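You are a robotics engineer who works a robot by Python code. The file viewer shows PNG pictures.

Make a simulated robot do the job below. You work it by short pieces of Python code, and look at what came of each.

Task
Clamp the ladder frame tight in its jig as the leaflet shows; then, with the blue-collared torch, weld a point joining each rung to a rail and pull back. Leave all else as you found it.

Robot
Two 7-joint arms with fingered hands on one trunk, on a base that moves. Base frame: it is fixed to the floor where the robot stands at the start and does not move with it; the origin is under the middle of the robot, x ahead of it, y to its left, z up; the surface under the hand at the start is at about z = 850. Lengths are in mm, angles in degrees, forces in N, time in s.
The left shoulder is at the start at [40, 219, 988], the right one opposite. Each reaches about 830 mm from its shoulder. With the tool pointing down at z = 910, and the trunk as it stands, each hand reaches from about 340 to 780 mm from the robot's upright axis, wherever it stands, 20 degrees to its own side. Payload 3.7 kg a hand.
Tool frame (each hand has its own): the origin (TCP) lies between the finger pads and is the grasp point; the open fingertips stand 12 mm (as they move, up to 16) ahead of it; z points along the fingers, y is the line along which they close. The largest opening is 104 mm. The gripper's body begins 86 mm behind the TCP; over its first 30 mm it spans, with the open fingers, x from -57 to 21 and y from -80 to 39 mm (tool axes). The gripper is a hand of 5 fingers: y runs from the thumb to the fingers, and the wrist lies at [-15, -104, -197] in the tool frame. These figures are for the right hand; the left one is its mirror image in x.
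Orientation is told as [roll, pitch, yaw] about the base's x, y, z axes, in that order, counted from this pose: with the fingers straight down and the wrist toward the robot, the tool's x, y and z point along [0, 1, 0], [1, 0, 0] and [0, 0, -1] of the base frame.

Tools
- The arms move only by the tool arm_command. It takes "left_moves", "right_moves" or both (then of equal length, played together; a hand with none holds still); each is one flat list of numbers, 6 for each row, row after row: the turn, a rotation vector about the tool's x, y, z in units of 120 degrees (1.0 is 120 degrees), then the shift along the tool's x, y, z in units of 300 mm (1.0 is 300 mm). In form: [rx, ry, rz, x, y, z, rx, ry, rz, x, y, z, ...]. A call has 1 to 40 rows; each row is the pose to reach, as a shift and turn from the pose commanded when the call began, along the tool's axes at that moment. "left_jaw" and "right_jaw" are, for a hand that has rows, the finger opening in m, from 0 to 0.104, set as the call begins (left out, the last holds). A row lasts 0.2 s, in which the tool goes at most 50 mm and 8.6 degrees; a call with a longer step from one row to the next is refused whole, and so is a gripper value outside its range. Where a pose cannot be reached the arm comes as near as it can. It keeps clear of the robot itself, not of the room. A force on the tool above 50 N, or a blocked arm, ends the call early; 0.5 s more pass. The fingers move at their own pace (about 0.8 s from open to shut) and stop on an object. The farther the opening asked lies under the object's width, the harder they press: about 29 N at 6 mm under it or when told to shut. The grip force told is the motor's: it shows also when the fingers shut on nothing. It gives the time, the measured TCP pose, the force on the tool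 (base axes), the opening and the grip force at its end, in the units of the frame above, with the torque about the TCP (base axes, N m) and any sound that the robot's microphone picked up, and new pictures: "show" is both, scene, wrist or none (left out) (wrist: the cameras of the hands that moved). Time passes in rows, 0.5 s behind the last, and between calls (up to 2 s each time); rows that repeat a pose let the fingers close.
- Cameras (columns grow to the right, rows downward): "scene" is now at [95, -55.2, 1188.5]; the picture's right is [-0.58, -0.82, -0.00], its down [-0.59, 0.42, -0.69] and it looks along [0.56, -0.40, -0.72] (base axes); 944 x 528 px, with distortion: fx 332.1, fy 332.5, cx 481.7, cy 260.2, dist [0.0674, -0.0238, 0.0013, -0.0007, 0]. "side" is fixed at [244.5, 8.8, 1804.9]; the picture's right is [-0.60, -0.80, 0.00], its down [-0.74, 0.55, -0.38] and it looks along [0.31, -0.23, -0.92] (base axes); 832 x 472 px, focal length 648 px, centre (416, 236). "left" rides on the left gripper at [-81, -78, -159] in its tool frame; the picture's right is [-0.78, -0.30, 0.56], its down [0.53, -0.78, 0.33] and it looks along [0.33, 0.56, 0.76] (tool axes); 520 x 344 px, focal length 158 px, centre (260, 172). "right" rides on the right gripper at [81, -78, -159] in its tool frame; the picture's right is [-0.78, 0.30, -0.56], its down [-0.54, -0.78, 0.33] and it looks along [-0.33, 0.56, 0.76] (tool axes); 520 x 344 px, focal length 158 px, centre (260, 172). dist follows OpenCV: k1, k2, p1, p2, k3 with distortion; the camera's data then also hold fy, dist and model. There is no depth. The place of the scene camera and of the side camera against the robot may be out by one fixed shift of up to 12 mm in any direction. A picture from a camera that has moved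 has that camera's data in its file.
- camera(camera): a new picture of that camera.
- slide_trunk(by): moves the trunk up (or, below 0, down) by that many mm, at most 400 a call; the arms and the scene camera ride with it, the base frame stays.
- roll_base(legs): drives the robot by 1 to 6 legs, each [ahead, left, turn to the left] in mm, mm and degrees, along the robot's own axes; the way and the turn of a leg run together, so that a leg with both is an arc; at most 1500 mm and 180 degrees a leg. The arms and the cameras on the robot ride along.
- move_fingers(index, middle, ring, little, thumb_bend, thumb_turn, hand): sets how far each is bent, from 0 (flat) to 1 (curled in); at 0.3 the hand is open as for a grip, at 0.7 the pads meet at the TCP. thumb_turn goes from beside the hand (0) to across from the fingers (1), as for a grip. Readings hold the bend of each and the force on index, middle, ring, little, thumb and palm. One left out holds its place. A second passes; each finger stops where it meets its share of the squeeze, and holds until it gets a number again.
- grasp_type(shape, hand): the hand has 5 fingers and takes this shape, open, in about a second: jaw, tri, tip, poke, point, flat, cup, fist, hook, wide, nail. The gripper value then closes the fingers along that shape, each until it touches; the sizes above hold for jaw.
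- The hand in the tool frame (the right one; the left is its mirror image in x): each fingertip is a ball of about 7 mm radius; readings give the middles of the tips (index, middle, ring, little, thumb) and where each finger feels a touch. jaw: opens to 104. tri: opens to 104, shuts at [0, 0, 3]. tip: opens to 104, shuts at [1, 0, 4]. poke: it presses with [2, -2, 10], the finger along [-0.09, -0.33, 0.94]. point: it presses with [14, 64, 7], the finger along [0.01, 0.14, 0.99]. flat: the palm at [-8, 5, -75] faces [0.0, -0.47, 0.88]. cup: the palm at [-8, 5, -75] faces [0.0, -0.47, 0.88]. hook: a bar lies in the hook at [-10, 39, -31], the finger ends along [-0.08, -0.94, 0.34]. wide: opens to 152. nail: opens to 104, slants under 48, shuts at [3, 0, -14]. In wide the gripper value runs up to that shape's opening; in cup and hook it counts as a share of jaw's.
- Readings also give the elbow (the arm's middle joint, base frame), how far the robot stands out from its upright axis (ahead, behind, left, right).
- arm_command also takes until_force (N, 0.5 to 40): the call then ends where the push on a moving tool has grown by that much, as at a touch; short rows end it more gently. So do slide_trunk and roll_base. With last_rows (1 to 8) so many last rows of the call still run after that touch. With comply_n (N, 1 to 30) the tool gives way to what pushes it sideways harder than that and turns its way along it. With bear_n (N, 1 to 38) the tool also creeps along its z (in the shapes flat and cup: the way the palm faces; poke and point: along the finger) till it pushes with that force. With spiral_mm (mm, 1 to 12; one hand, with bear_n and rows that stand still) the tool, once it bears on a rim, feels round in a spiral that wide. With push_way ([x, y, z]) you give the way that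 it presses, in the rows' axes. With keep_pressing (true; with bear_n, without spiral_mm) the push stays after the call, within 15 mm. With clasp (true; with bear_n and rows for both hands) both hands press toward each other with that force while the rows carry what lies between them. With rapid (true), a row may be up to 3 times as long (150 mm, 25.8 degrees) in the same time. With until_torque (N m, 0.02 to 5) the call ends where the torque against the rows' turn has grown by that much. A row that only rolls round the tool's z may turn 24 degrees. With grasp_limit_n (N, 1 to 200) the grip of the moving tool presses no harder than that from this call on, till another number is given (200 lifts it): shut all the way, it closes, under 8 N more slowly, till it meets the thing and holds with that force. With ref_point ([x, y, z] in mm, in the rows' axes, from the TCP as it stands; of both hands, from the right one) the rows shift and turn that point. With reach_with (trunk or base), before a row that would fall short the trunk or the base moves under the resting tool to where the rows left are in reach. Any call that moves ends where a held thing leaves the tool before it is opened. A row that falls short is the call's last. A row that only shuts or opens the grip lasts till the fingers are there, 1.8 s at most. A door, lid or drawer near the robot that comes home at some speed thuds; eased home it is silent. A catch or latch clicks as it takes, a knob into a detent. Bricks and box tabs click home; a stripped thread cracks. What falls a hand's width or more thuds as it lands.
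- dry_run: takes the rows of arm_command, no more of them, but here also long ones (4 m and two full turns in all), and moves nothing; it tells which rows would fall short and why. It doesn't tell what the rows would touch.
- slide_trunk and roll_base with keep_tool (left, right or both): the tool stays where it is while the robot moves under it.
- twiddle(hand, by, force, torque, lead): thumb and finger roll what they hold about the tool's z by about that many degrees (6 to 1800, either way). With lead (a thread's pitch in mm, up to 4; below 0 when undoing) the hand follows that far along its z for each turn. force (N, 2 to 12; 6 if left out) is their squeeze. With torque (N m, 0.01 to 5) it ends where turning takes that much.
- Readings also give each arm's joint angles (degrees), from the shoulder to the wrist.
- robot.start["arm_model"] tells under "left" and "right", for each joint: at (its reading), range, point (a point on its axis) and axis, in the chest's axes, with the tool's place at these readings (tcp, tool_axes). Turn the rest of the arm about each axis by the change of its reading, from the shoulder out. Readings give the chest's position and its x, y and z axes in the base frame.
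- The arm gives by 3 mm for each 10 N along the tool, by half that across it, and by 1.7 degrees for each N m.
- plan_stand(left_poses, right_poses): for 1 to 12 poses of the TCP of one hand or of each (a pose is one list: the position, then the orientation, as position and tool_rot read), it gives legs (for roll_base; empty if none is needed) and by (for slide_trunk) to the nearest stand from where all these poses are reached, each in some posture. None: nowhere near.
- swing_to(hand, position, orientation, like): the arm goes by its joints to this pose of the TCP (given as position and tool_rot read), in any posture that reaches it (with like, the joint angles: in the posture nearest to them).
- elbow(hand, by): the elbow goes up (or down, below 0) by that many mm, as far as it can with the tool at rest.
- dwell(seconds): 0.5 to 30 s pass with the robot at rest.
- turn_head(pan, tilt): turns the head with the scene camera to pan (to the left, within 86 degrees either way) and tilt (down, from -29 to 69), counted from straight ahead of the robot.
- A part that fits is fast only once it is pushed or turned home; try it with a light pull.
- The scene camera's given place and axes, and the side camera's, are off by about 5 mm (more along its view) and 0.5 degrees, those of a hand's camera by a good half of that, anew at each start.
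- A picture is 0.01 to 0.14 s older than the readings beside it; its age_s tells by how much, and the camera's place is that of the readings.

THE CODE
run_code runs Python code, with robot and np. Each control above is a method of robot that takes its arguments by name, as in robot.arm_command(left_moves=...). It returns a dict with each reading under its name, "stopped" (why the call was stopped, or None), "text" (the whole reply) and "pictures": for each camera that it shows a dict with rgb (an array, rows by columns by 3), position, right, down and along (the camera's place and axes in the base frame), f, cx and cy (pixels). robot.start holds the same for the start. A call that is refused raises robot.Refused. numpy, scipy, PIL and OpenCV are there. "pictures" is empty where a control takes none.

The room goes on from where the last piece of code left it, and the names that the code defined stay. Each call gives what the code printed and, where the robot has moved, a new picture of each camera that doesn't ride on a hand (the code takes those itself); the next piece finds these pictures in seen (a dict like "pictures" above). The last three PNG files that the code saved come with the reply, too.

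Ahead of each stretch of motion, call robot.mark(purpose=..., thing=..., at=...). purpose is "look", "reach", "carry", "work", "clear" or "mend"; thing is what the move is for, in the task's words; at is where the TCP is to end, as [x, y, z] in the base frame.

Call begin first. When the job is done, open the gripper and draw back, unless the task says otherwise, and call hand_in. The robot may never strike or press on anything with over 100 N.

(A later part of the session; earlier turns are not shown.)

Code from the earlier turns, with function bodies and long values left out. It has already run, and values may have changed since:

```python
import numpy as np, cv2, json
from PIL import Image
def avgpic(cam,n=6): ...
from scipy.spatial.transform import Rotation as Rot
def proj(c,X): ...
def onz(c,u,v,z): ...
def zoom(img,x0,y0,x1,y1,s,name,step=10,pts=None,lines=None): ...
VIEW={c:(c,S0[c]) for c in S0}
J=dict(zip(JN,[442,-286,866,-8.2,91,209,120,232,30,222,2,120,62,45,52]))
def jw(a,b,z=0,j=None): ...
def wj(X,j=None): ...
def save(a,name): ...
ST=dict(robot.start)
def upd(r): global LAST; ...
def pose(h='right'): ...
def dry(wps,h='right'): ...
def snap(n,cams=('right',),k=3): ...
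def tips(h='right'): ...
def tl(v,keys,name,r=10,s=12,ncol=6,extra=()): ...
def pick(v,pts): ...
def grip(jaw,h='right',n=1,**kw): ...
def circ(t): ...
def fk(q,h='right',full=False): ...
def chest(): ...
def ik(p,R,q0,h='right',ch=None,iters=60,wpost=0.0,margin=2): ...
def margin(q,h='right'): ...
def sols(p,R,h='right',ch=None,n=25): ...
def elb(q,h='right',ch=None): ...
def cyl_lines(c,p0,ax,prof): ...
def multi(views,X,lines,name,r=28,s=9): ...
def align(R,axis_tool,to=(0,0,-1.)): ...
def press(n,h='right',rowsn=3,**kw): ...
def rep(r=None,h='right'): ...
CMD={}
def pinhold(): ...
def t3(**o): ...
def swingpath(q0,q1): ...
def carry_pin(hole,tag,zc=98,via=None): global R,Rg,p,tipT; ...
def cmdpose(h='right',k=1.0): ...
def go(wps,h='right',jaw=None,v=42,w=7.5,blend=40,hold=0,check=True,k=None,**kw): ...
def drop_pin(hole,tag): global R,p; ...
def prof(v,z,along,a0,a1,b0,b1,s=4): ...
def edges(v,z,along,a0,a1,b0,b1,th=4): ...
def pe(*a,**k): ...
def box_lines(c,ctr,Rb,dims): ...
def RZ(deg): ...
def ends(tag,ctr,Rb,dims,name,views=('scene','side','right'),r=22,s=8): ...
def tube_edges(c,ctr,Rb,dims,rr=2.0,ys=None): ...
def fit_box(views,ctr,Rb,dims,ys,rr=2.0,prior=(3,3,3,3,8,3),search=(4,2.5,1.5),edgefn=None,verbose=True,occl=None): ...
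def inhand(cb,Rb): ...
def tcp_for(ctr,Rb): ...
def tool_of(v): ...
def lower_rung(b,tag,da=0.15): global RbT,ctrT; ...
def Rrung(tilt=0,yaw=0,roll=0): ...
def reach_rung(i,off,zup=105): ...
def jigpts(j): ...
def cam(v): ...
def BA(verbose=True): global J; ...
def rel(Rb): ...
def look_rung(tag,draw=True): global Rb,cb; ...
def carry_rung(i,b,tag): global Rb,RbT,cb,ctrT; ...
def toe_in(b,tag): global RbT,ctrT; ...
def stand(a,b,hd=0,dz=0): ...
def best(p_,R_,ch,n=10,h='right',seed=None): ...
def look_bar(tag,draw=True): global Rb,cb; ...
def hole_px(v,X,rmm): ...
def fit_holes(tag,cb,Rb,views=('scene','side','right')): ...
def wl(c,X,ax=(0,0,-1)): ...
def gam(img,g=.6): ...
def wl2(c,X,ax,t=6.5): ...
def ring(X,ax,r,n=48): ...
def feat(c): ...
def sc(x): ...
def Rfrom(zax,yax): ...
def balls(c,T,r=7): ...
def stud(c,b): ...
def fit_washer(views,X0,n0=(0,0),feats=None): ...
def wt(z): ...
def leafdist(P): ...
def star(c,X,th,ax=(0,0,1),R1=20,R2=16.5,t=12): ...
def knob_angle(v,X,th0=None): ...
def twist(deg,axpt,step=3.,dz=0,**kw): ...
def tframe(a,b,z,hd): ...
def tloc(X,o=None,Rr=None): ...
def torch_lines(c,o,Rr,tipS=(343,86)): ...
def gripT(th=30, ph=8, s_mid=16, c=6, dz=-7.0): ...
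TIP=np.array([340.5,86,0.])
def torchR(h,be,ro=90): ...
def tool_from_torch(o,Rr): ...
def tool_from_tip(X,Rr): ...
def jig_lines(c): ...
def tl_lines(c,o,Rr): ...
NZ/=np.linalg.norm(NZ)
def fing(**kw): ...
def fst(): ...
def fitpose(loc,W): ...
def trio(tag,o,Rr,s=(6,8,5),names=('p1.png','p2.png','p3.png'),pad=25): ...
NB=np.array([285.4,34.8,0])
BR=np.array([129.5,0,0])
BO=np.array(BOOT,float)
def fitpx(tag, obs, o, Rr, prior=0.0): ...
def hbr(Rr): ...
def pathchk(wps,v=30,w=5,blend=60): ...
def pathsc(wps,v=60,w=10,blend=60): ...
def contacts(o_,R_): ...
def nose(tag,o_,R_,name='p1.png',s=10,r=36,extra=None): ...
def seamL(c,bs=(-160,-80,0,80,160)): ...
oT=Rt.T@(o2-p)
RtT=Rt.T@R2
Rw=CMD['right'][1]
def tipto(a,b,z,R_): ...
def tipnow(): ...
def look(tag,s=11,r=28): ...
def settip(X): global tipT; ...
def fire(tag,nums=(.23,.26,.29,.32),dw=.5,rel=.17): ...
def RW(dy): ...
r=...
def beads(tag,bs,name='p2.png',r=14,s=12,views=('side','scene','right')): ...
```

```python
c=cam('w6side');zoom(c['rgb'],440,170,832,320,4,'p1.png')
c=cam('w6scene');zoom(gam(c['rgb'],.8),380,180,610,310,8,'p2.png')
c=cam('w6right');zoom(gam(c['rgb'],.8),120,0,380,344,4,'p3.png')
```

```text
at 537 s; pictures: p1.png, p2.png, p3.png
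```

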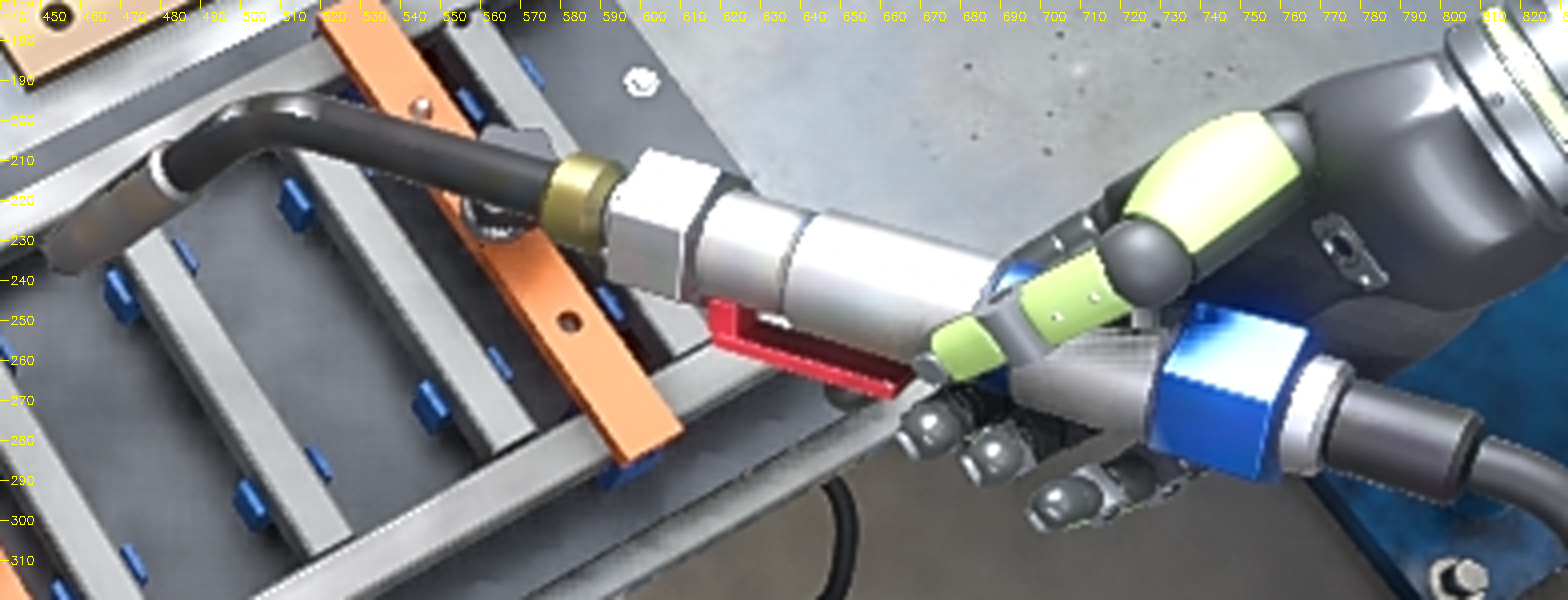

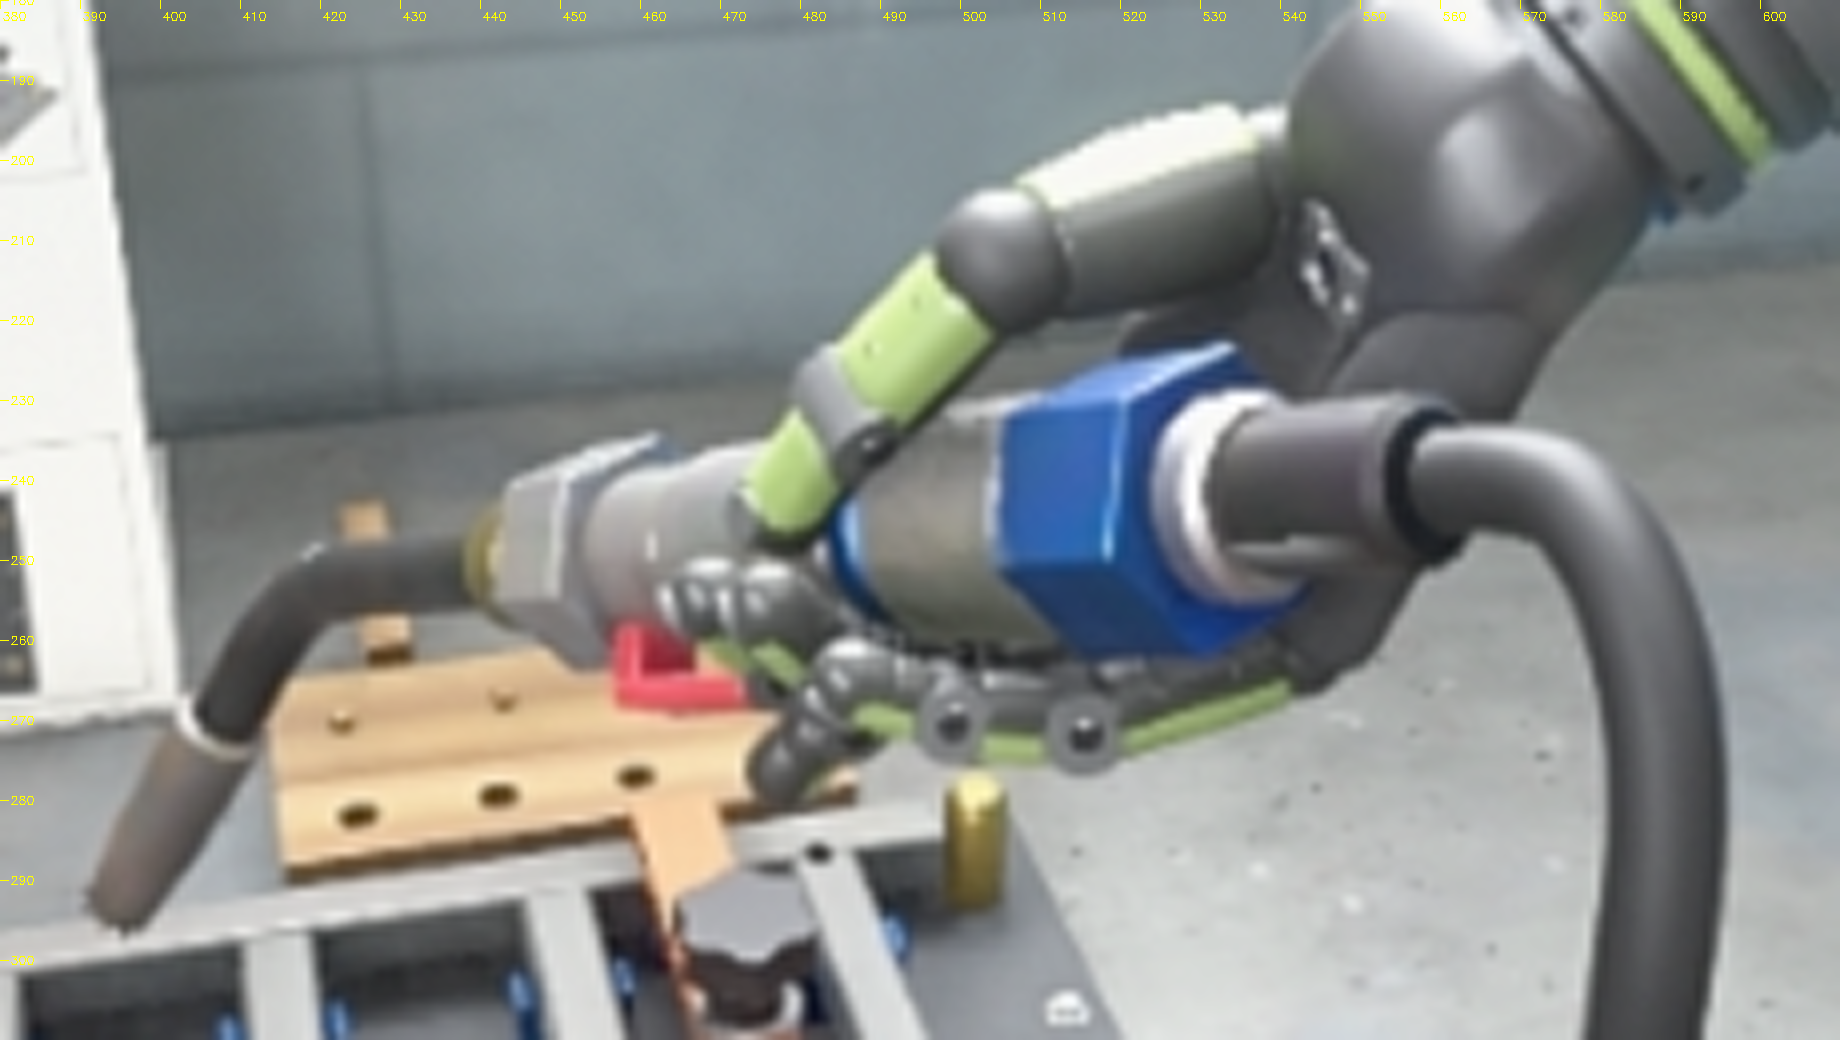

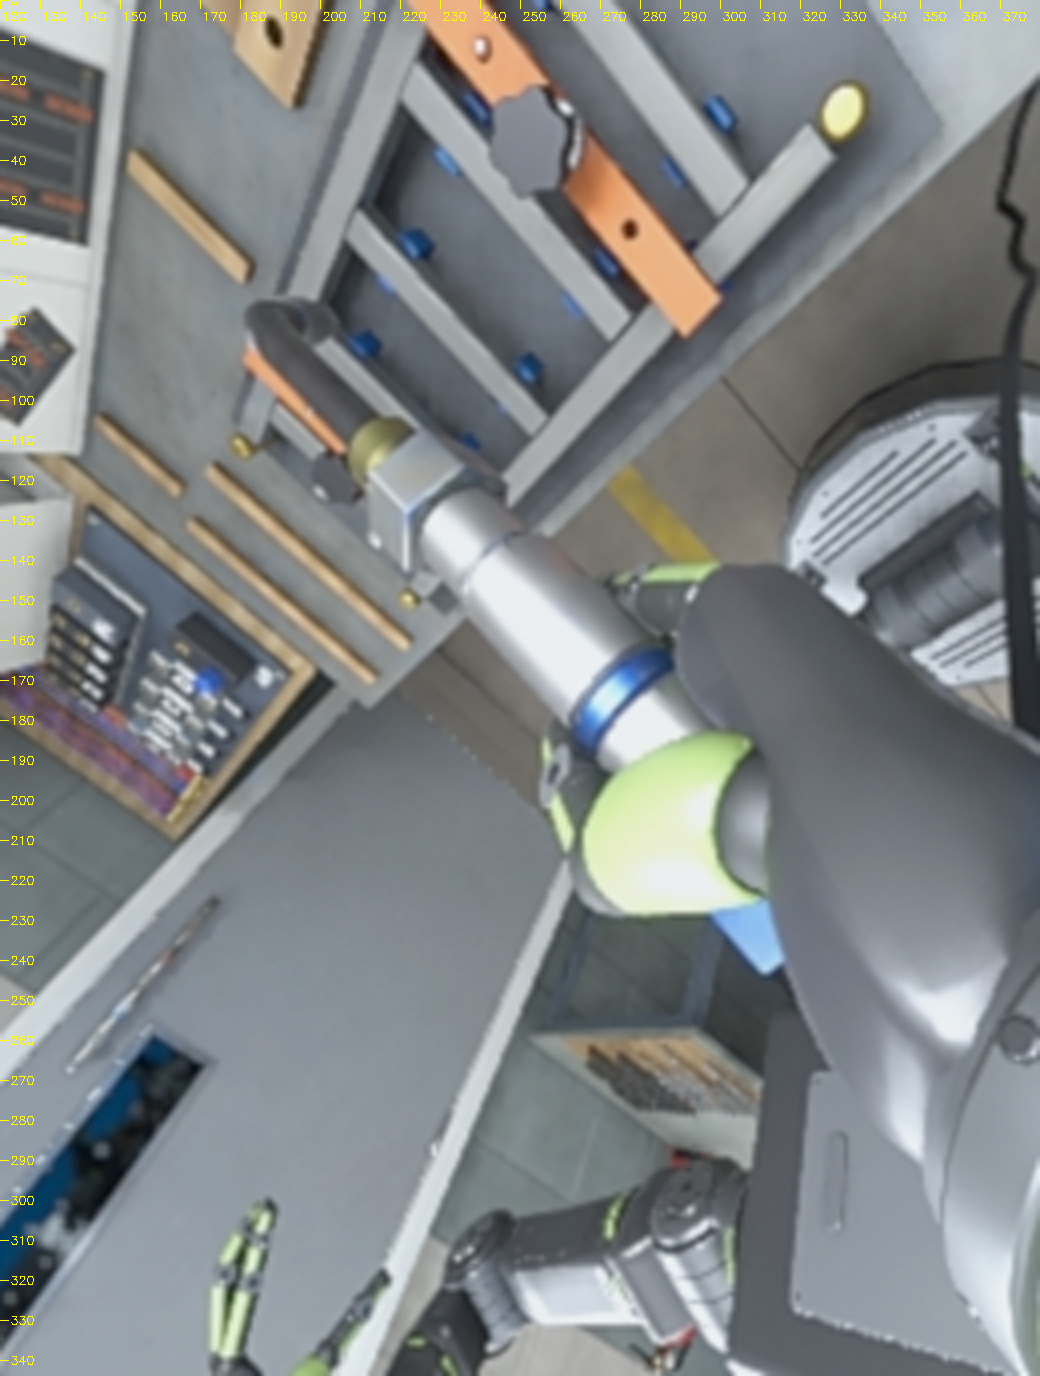

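```python
TIP=TIP-3*NZ
p,Rt=pose();o=p+Rt@oT;Rr=Rt@RtT
obs=[('side',NB,(481.5,213),1),('side',BR,(582.5,220.5),1),('side',TIP,(454.5,233.5),1),('side',BO,(806,287),1),
('scene',NB,(407.7,270),1),('scene',TIP,(395,293),1),('scene',BO,(557.5,240),.6),('scene',BR,(444,250),.4),
('right',BR,(214.5,114),.6),('right',(0,0,0),(277,178),.3)]
o6,R6=fitpx('w6',obs,o,Rr)
print(wj(o6),wj(o6+R6@TIP),hbr(R6),wj(t3(w6side=(454.5,233.5),w6scene=(395,293))[0]));print((Rt.T@R6).round(2),Rt.T@(o6-p))
print('wire end',wj(o6+R6@(TIP+12*NZ)),'nozzle dir',R6@NZ)
contacts(o6,R6)
trio('w6',o6,R6,s=(4.5,7,5))
```

```text
res [[0.8, -0.3], [2.2, 0.2], [0.6, -0.6], [-1.9, -1.3], [-1.4, 0.1], [-0.7, 0.0], [-0.2, 0.8], [0.8, -0.0], [0.7, 2.5], [-0.4, 0.2]]
[-162.94 -114.81  293.77] [56.11 38.95 70.46] [ 27.1  27.6 116.3] [56.76 38.64 68.99]
[[ 0.7  -0.7  -0.13]
 [ 0.55  0.66 -0.51]
 [ 0.45  0.29  0.85]] [  1.52  21.   -34.06]
wire end [58.4  44.19 59.9 ] nozzle dir [ 0.25  0.4  -0.88]
index 10.7 touch [35.8 30.8 -9.3] ball [46.7 42.8 -9.5] r 43.9 ang -13.0
middle 13.5 touch [ -1.   16.4 -13. ] ball [ 5.5 18.  35.1] r 39.4 ang 63.0
ring 0.8 touch [-15.5  20.  -11. ] ball [-11.9  19.7  35.1] r 40.3 ang 61.0
little 0.0 touch None ball [-27.7  30.1  30.2] r 42.7 ang 45.0
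thumb 19.6 touch [ 6.7 -0.1 15.8] ball [ 9.3  2.  19.6] r 19.7 ang 84.0
at 537 s; pictures: p1.png, p2.png, p3.png
```

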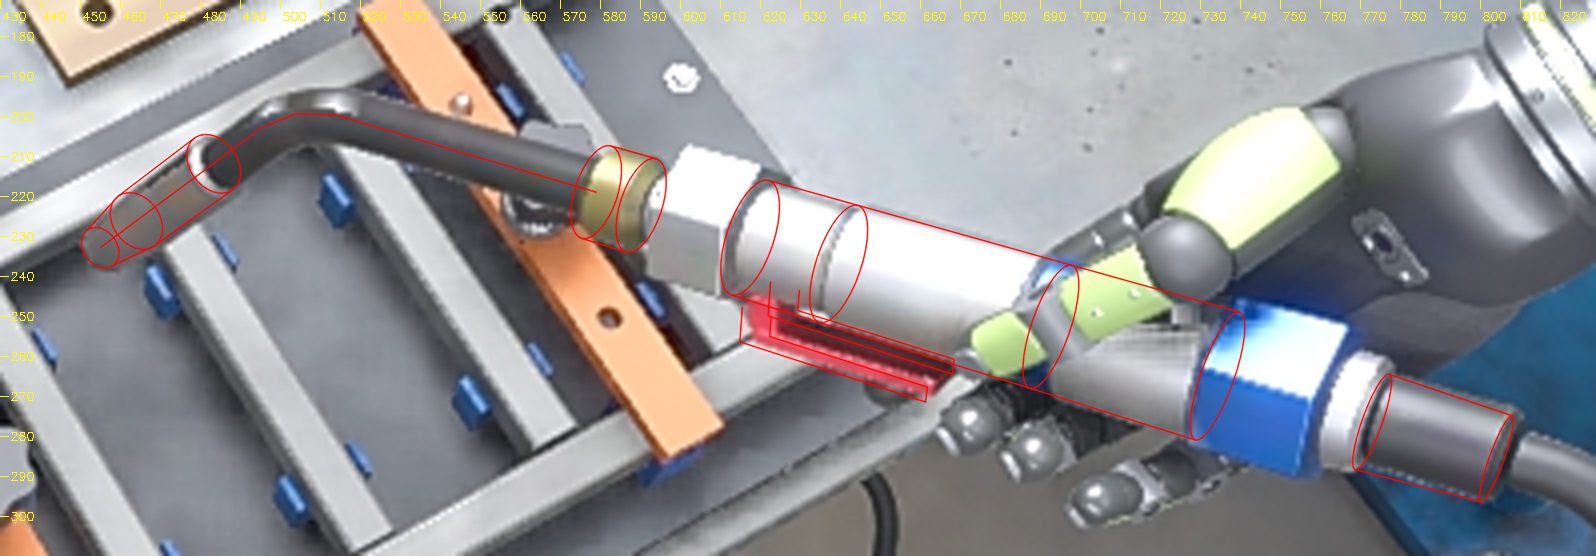

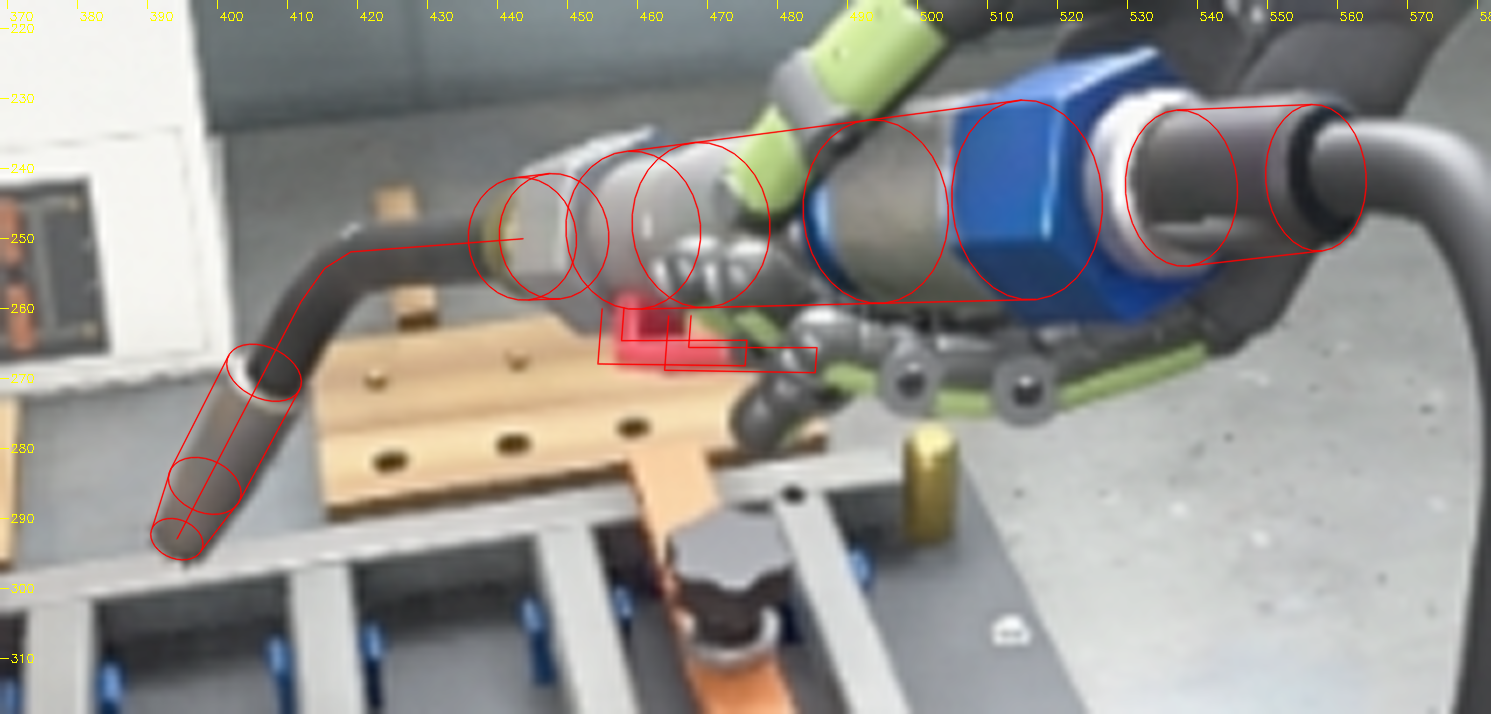

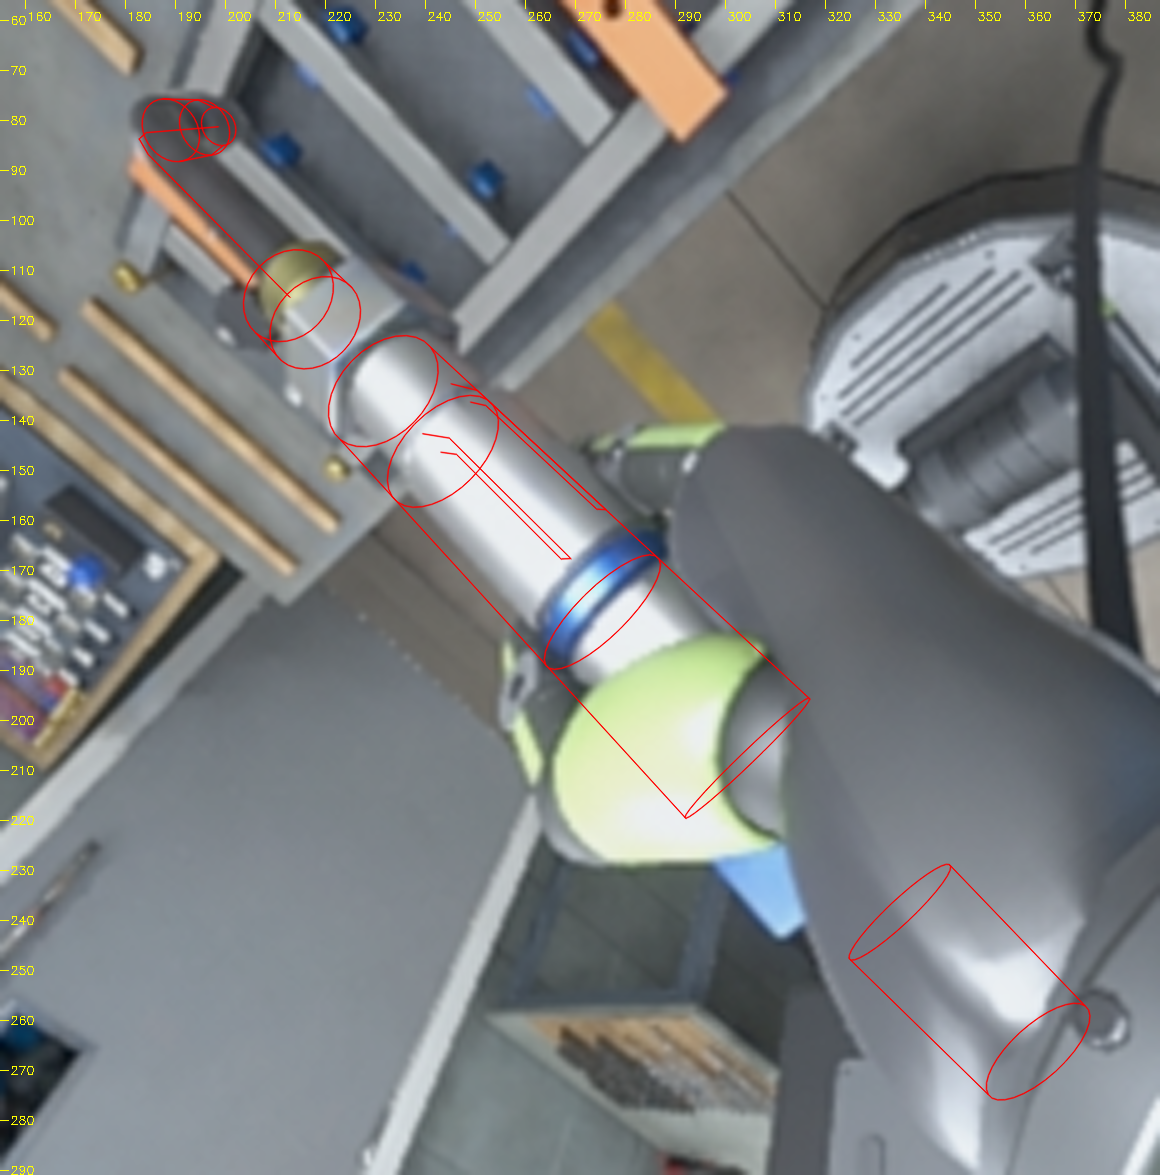

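```python
oT=Rt.T@(o6-p);RtT=Rt.T@R6
settip(jw(56.5,38.8,69.5))
pc,Rc=CMD['right']
Rn=Rot.from_euler('z',-10,degrees=True).as_matrix()@Rc
Wt=tipto(66,-30,140,Rn)
robot.mark(purpose='mend',thing='torch, lift it clear and let go of its trigger',at=[float(x) for x in Wt[0]])
r=go([tipto(56,25,110,Rc),Wt],v=18,w=2.5,blend=30,k=0);fst()
fing(index=.10)
snap('w7',('right','scene','side'))
p,Rt=pose();o=p+Rt@oT;Rr=Rt@RtT
trio('w7',o,Rr,s=(4.5,7,5))
```

```text
t 539.4 | jig [-175.8 -108.5  381.7] rot [ 59.8  78.2 -39.6] F [0.2, -0.7, -10.7] T [0.28, -0.1, 0.06] gap 48.6 grip 24.5 ff [10.6, 13.5, 0.7, 0.0, 19.4, 5.1]  
     {'right_touch': [[6.3, 65.8, -17.2], [-9.3, 37.8, -41.0], [-22.2, 32.1, -44.2], None, [3.9, 16.2, -18.7]]}
   bend [0.13, 0.62, 0.71, 0.69, 0.79, 1.0] tips [[5.8, 79.8, -9.0], [-11.8, 17.8, 3.3], [-25.3, 9.3, -3.9], [-43.0, 10.0, -12.1], [4.1, 17.4, -12.7]]
   touch [[6.3, 65.8, -17.2], [-9.3, 37.8, -41.0], [-22.2, 32.1, -44.2], None, [3.9, 16.2, -18.7]]
t 540.3 | jig [-175.9 -108.2  381.7] rot [ 60.   78.4 -39.4] F [0.3, -0.4, -11.3] T [0.31, -0.15, 0.01] gap 55.2 grip 19.6 ff [0.1, 19.9, 2.4, 0.1, 16.9, 0.0]  
     {'right_mean force': [0.09, -0.41, -10.79], 'right_touch': [None, [-9.3, 38.7, -42.3], [-23.8, 29.8, -46.8], None, [3.4, 18.5, -20.2]]}
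   bend [0.08, 0.61, 0.7, 0.69, 0.79, 1.0] tips [[8.2, 88.7, -15.0], [-11.2, 19.2, 3.4], [-25.3, 9.3, -3.9], [-42.2, 10.5, -11.5], [4.8, 18.1, -13.7]]
   touch [None, [-9.3, 38.7, -42.3], [-23.8, 29.8, -46.8], None, [3.4, 18.5, -20.2]]
at 541 s; pictures: scene, side, p1.png, p2.png, p3.png
```

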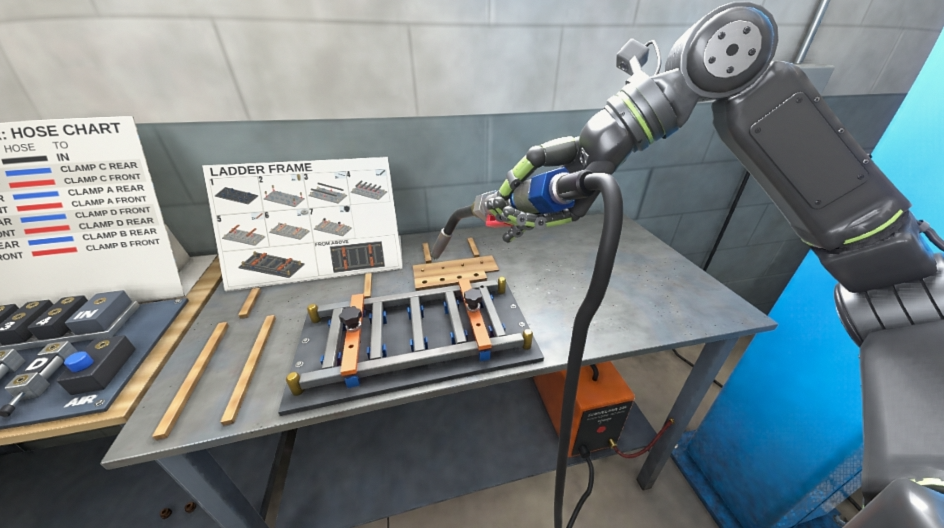

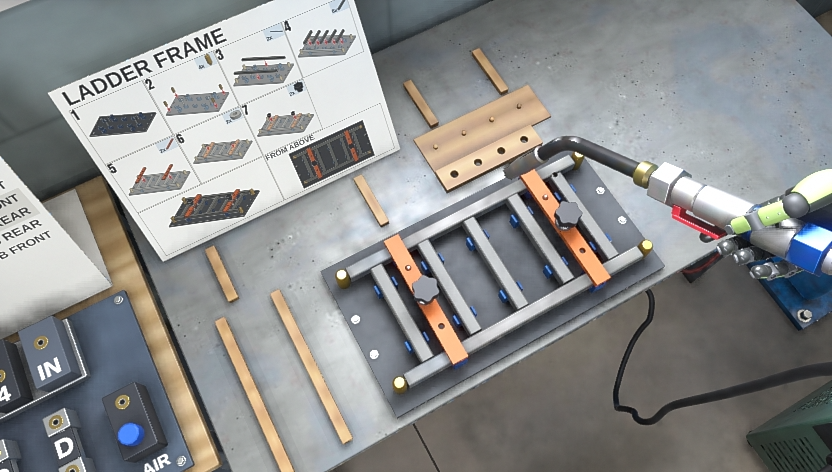

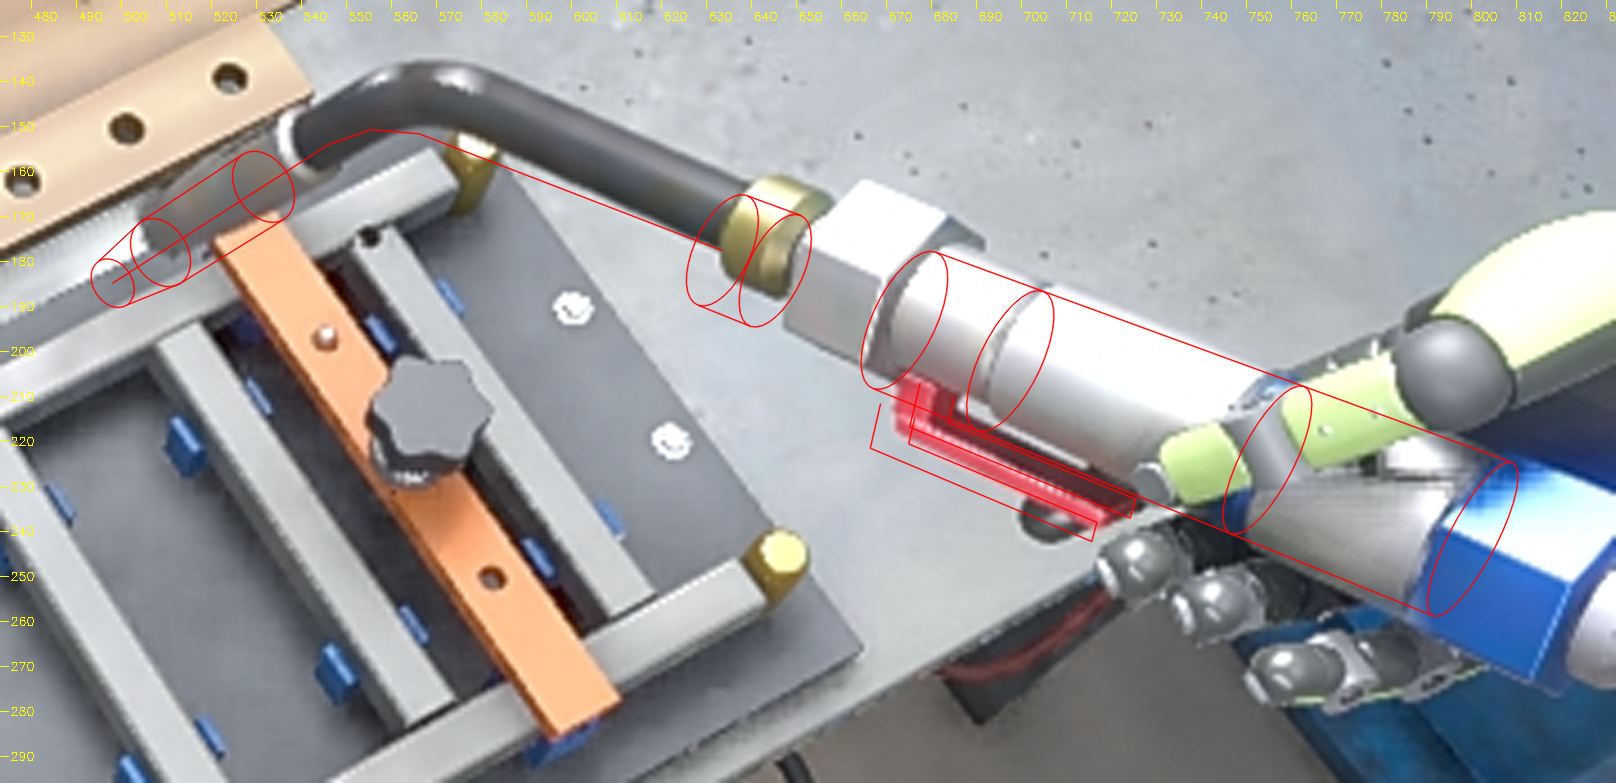

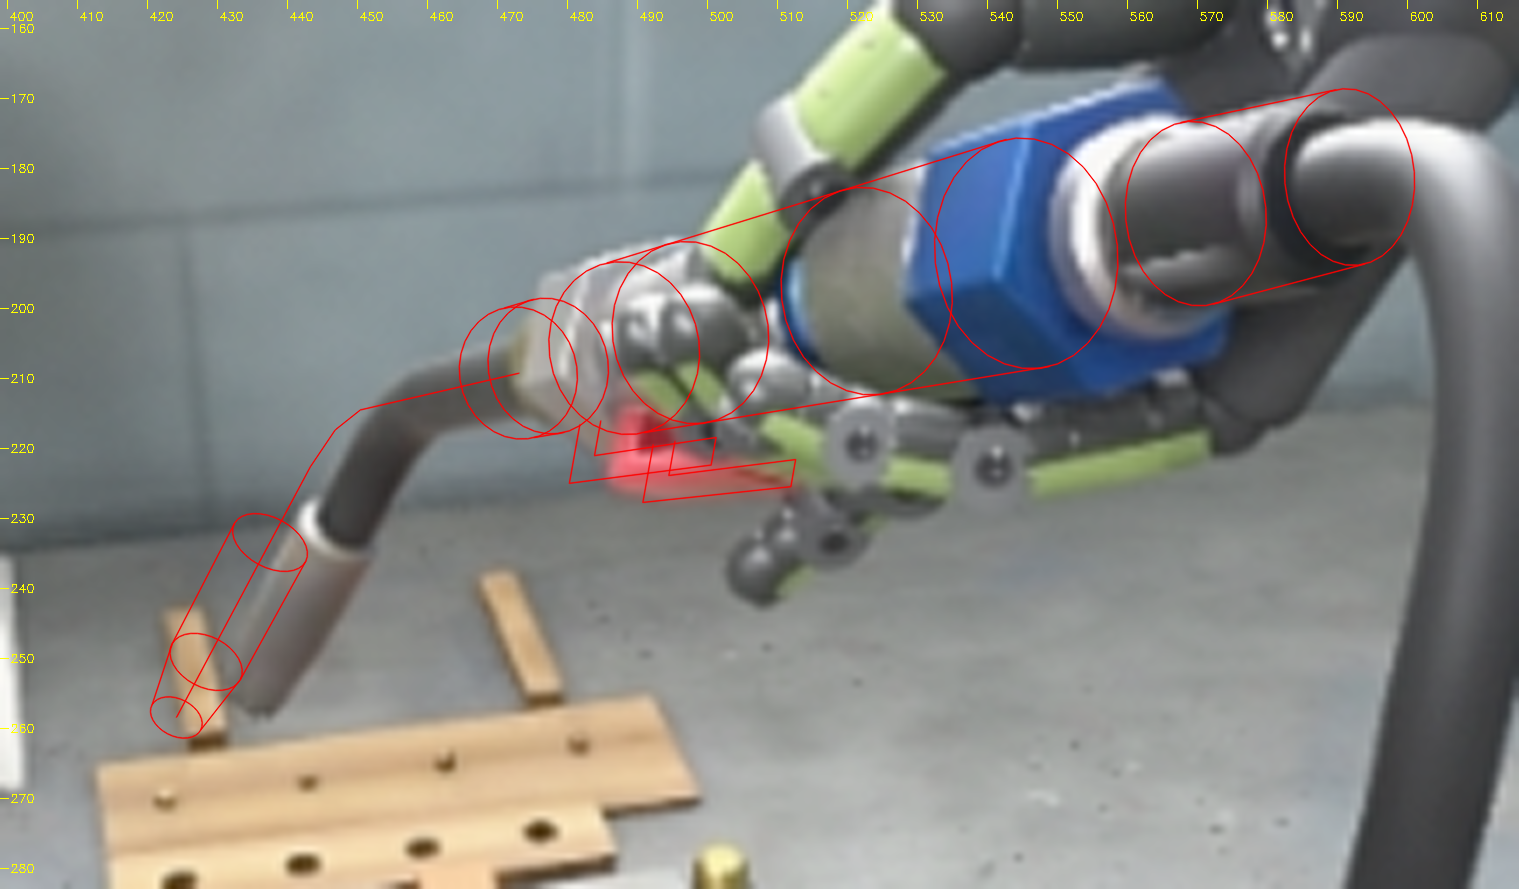

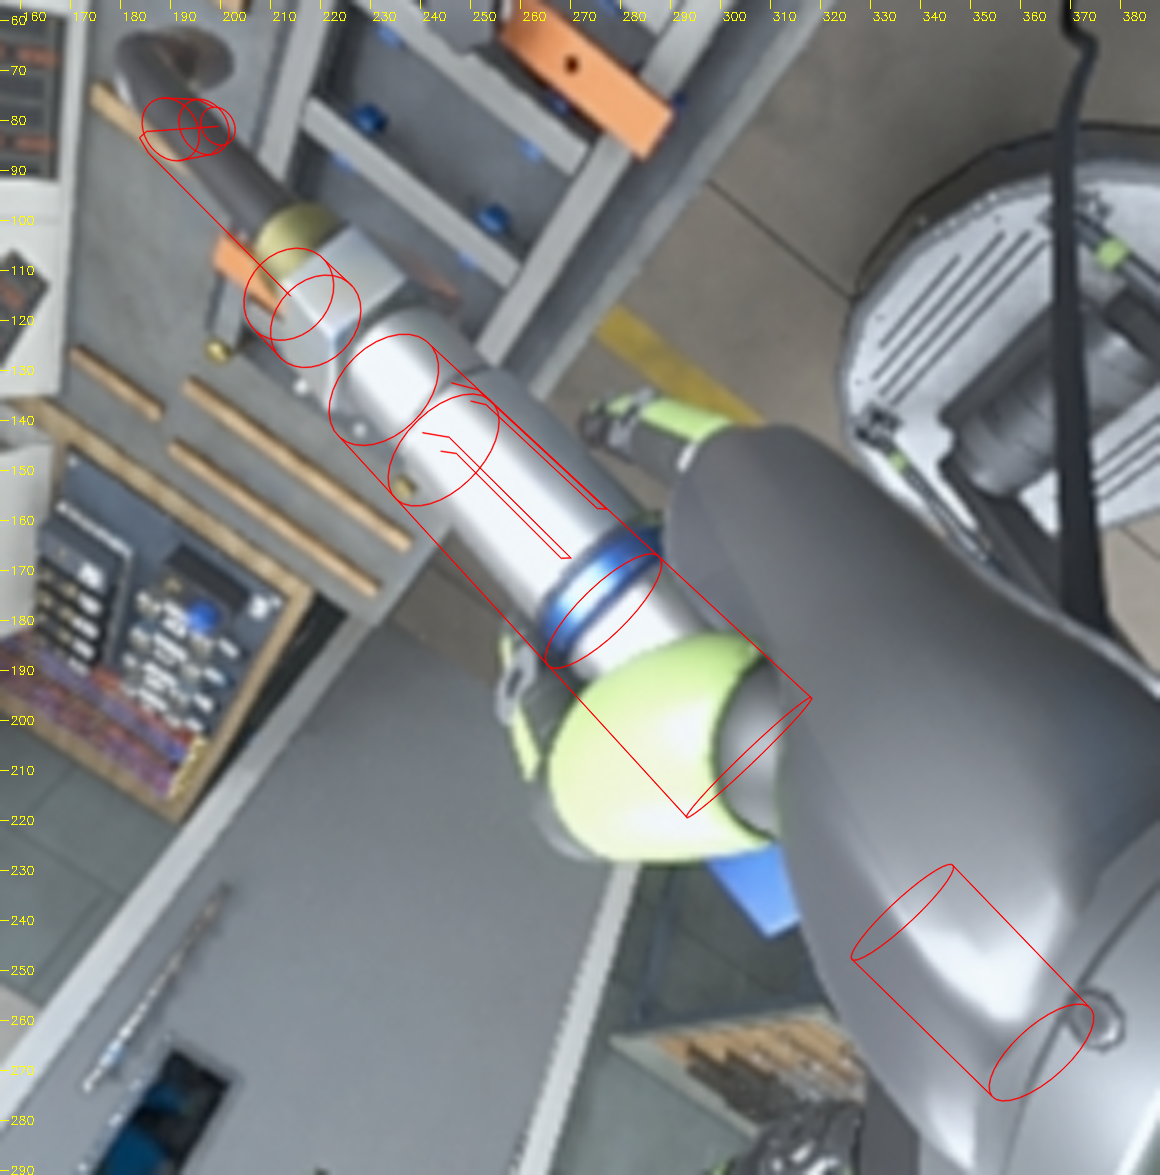

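```python
obs=[('side',NB,(541,153),1),('side',BR,(645,174),1),('side',TIP,(509,172.5),1),
('scene',NB,(446.2,231.5),1),('scene',TIP,(435.5,255.2),1),('scene',BO,(586,183),.5),('scene',BR,(478,208),.4),
('right',BR,(215.5,107),.5),('right',(0,0,0),(277,176),.4)]
o7,R7=fitpx('w7',obs,o,Rr)
print(wj(o7),wj(o7+R7@TIP),hbr(R7),wj(t3(w7side=(509,172.5),w7scene=(435.5,255.2))[0]))
contacts(o7,R7)
VIEW['b1side']=('side',avgpic('side',6));VIEW['b1scene']=('scene',avgpic('scene',6))
for v,(u,w) in(('side',(555,174)),('scene',(482,286))):
    im=cam('b1'+v)['rgb'];print(v);print(im[w-4:w+5,u-5:u+6].mean(2).round().astype(int));print(im[w,u])
c=cam('b1side');zoom(c['rgb'],495,150,605,230,14,'p1.png')
```

```text
res [[-0.6, 0.2], [-0.2, -0.6], [-0.1, -0.2], [1.0, 0.4], [-0.1, 0.0], [0.1, 0.1], [1.3, -0.2], [0.6, 1.6], [-0.0, 0.2]]
[-175.31 -146.24  363.85] [ 75.63 -55.37 139.64] [ 12.5  27.5 114.2] [ 75.33 -55.43 139.75]
index 0.1 touch None ball [ 48.8  47.5 -14.2] r 49.6 ang -17.0
middle 19.9 touch [ -2.6  17.4 -12.6] ball [ 2.5 19.1 36.8] r 41.5 ang 63.0
ring 2.4 touch [-20.   19.8 -11. ] ball [-16.2  19.8  36.4] r 41.4 ang 61.0
little 0.1 touch None ball [-30.8  29.7  30.7] r 42.7 ang 46.0
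thumb 16.9 touch [ 3.8  1.8 15.2] ball [ 7.1  2.5 20.9] r 21.1 ang 83.0
side
[[196 195 196 200 202 202 199 192 168 145 123]
 [192 194 199 205 212 195 164 140  84  86  58]
 [189 195 204 145  76  82  78  68  78 129 105]
 [189 187 105  41  18  25  35 114 192 196 170]
 [169 147 140  50  25  29  28 101 202 186 188]
 [100 102 204 118  33  19  25 107 200 182 187]
 [ 62  96 202 125  67  48  86 190 201 182 185]
 [ 70 134 203 209 190 172 215 203 198 192 191]
 [ 58  99 153 216 203 199 202 196 198 194 194]]
[31 29 27]
scene
[[157 177 203 216 223 220 217 216 214 210 208]
 [206 206 209 213 216 213 210 210 209 209 210]
 [199 199 200 207 210 210 209 210 209 210 212]
 [196 196 197 186 134 118 169 201 198 190 178]
 [195 189 178 120  49  36  98 174 180 134  83]
 [124 117 145 139  86  72 120 195 202 160  77]
 [ 57  73 135 196 196 185 194 207 206 185 100]
 [109 108 131 184 208 207 206 205 206 200 140]
 [159 157 153 161 205 207 205 205 206 207 178]]
[37 37 34]
at 542 s; pictures: p1.png
```

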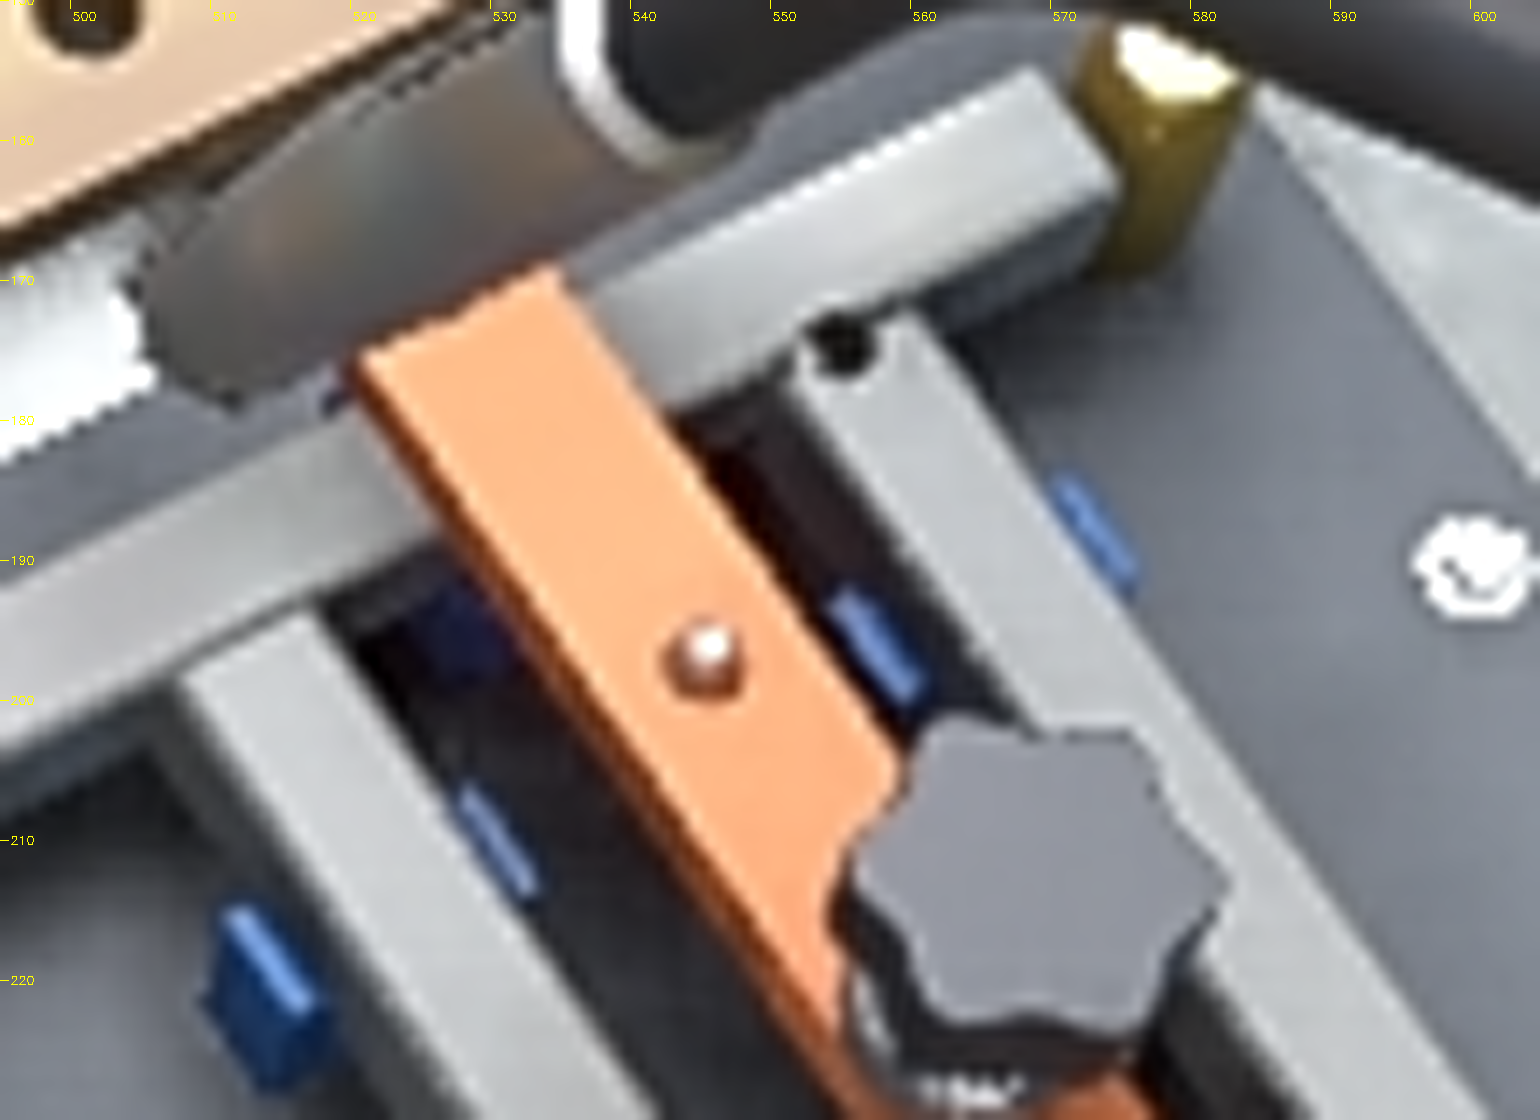

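```python
T=[]
for tag,(u,w) in(('w1',(511,279)),('w3',(480,285)),('w4',(482,286)),('f1',(482,286)),('w5',(482,286)),('w6',(395,296)),('w7',(435,258))):
    c=cam(tag+'scene');T.append(zoom(c['rgb'],u-9,w-9,u+9,w+9,15,None,step=5))
U=[]
for tag,(u,w) in(('w1',(599,160)),('w3',(552,175)),('w4',(554,175)),('f1',(554,175)),('w5',(554,175)),('w6',(452,236)),('w7',(506,175))):
    c=cam(tag+'side');U.append(zoom(c['rgb'],u-9,w-9,u+9,w+9,15,None,step=5))
Image.fromarray(np.vstack([np.hstack(T),np.hstack(U)])).save('p1.png')
```

```text
at 542 s; pictures: p1.png
```

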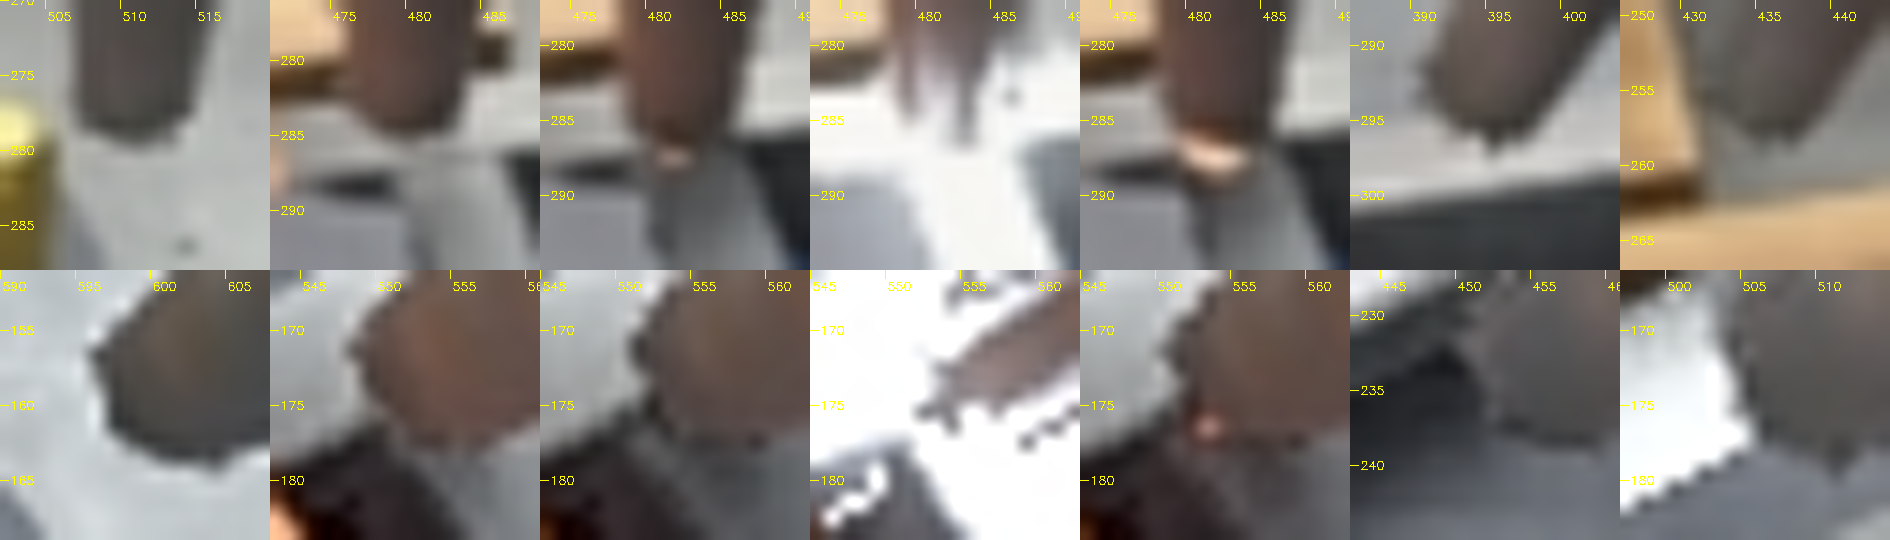

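```python
T=[]
for tag in('t9','t8','b1'):
    c=cam(tag+'scene')
    if tag=='b1': T.append(zoom(gam(c['rgb'],.7),570,390,640,460,9,None))
    else: T.append(zoom(gam(c['rgb'],.7),577,362,647,432,9,None))
Image.fromarray(np.hstack(T)).save('p1.png')
print(list(VIEW.keys())[-80:])
```

```text
['j0side', 'j1right', 'j1scene', 'j2right', 'j2scene', 'j3right', 'j3scene', 'j3side', 'j4right', 'j4scene', 'j5right', 'j5scene', 'j5side', 'j6right', 'j6scene', 'j6side', 'j7right', 'j7scene', 'j7side', 'j8right', 'j8scene', 'j8side', 'j9right', 'j9scene', 'j9side', 'jaright', 'jascene', 'jaside', 'jbright', 'jbscene', 't0scene', 't0side', 't1scene', 't1right', 't1left', 't2scene', 't2right', 't2side', 't3scene', 't4right', 't4scene', 't4side', 't5right', 't5scene', 't5side', 't6right', 't6scene', 't6side', 't7right', 't7scene', 't7side', 't8right', 't8scene', 't8side', 't9right', 't9scene', 't9side', 't10right', 't10scene', 't10side', 'w2right', 'w2scene', 'w2side', 'w3right', 'w3scene', 'w3side', 'w4right', 'w4scene', 'w4side', 'f1scene', 'f1side', 'w5right', 'w5scene', 'w5side', 'w6right', 'w6scene', 'w6side', 'w7right', 'w7scene', 'w7side']
at 542 s; pictures: p1.png
```

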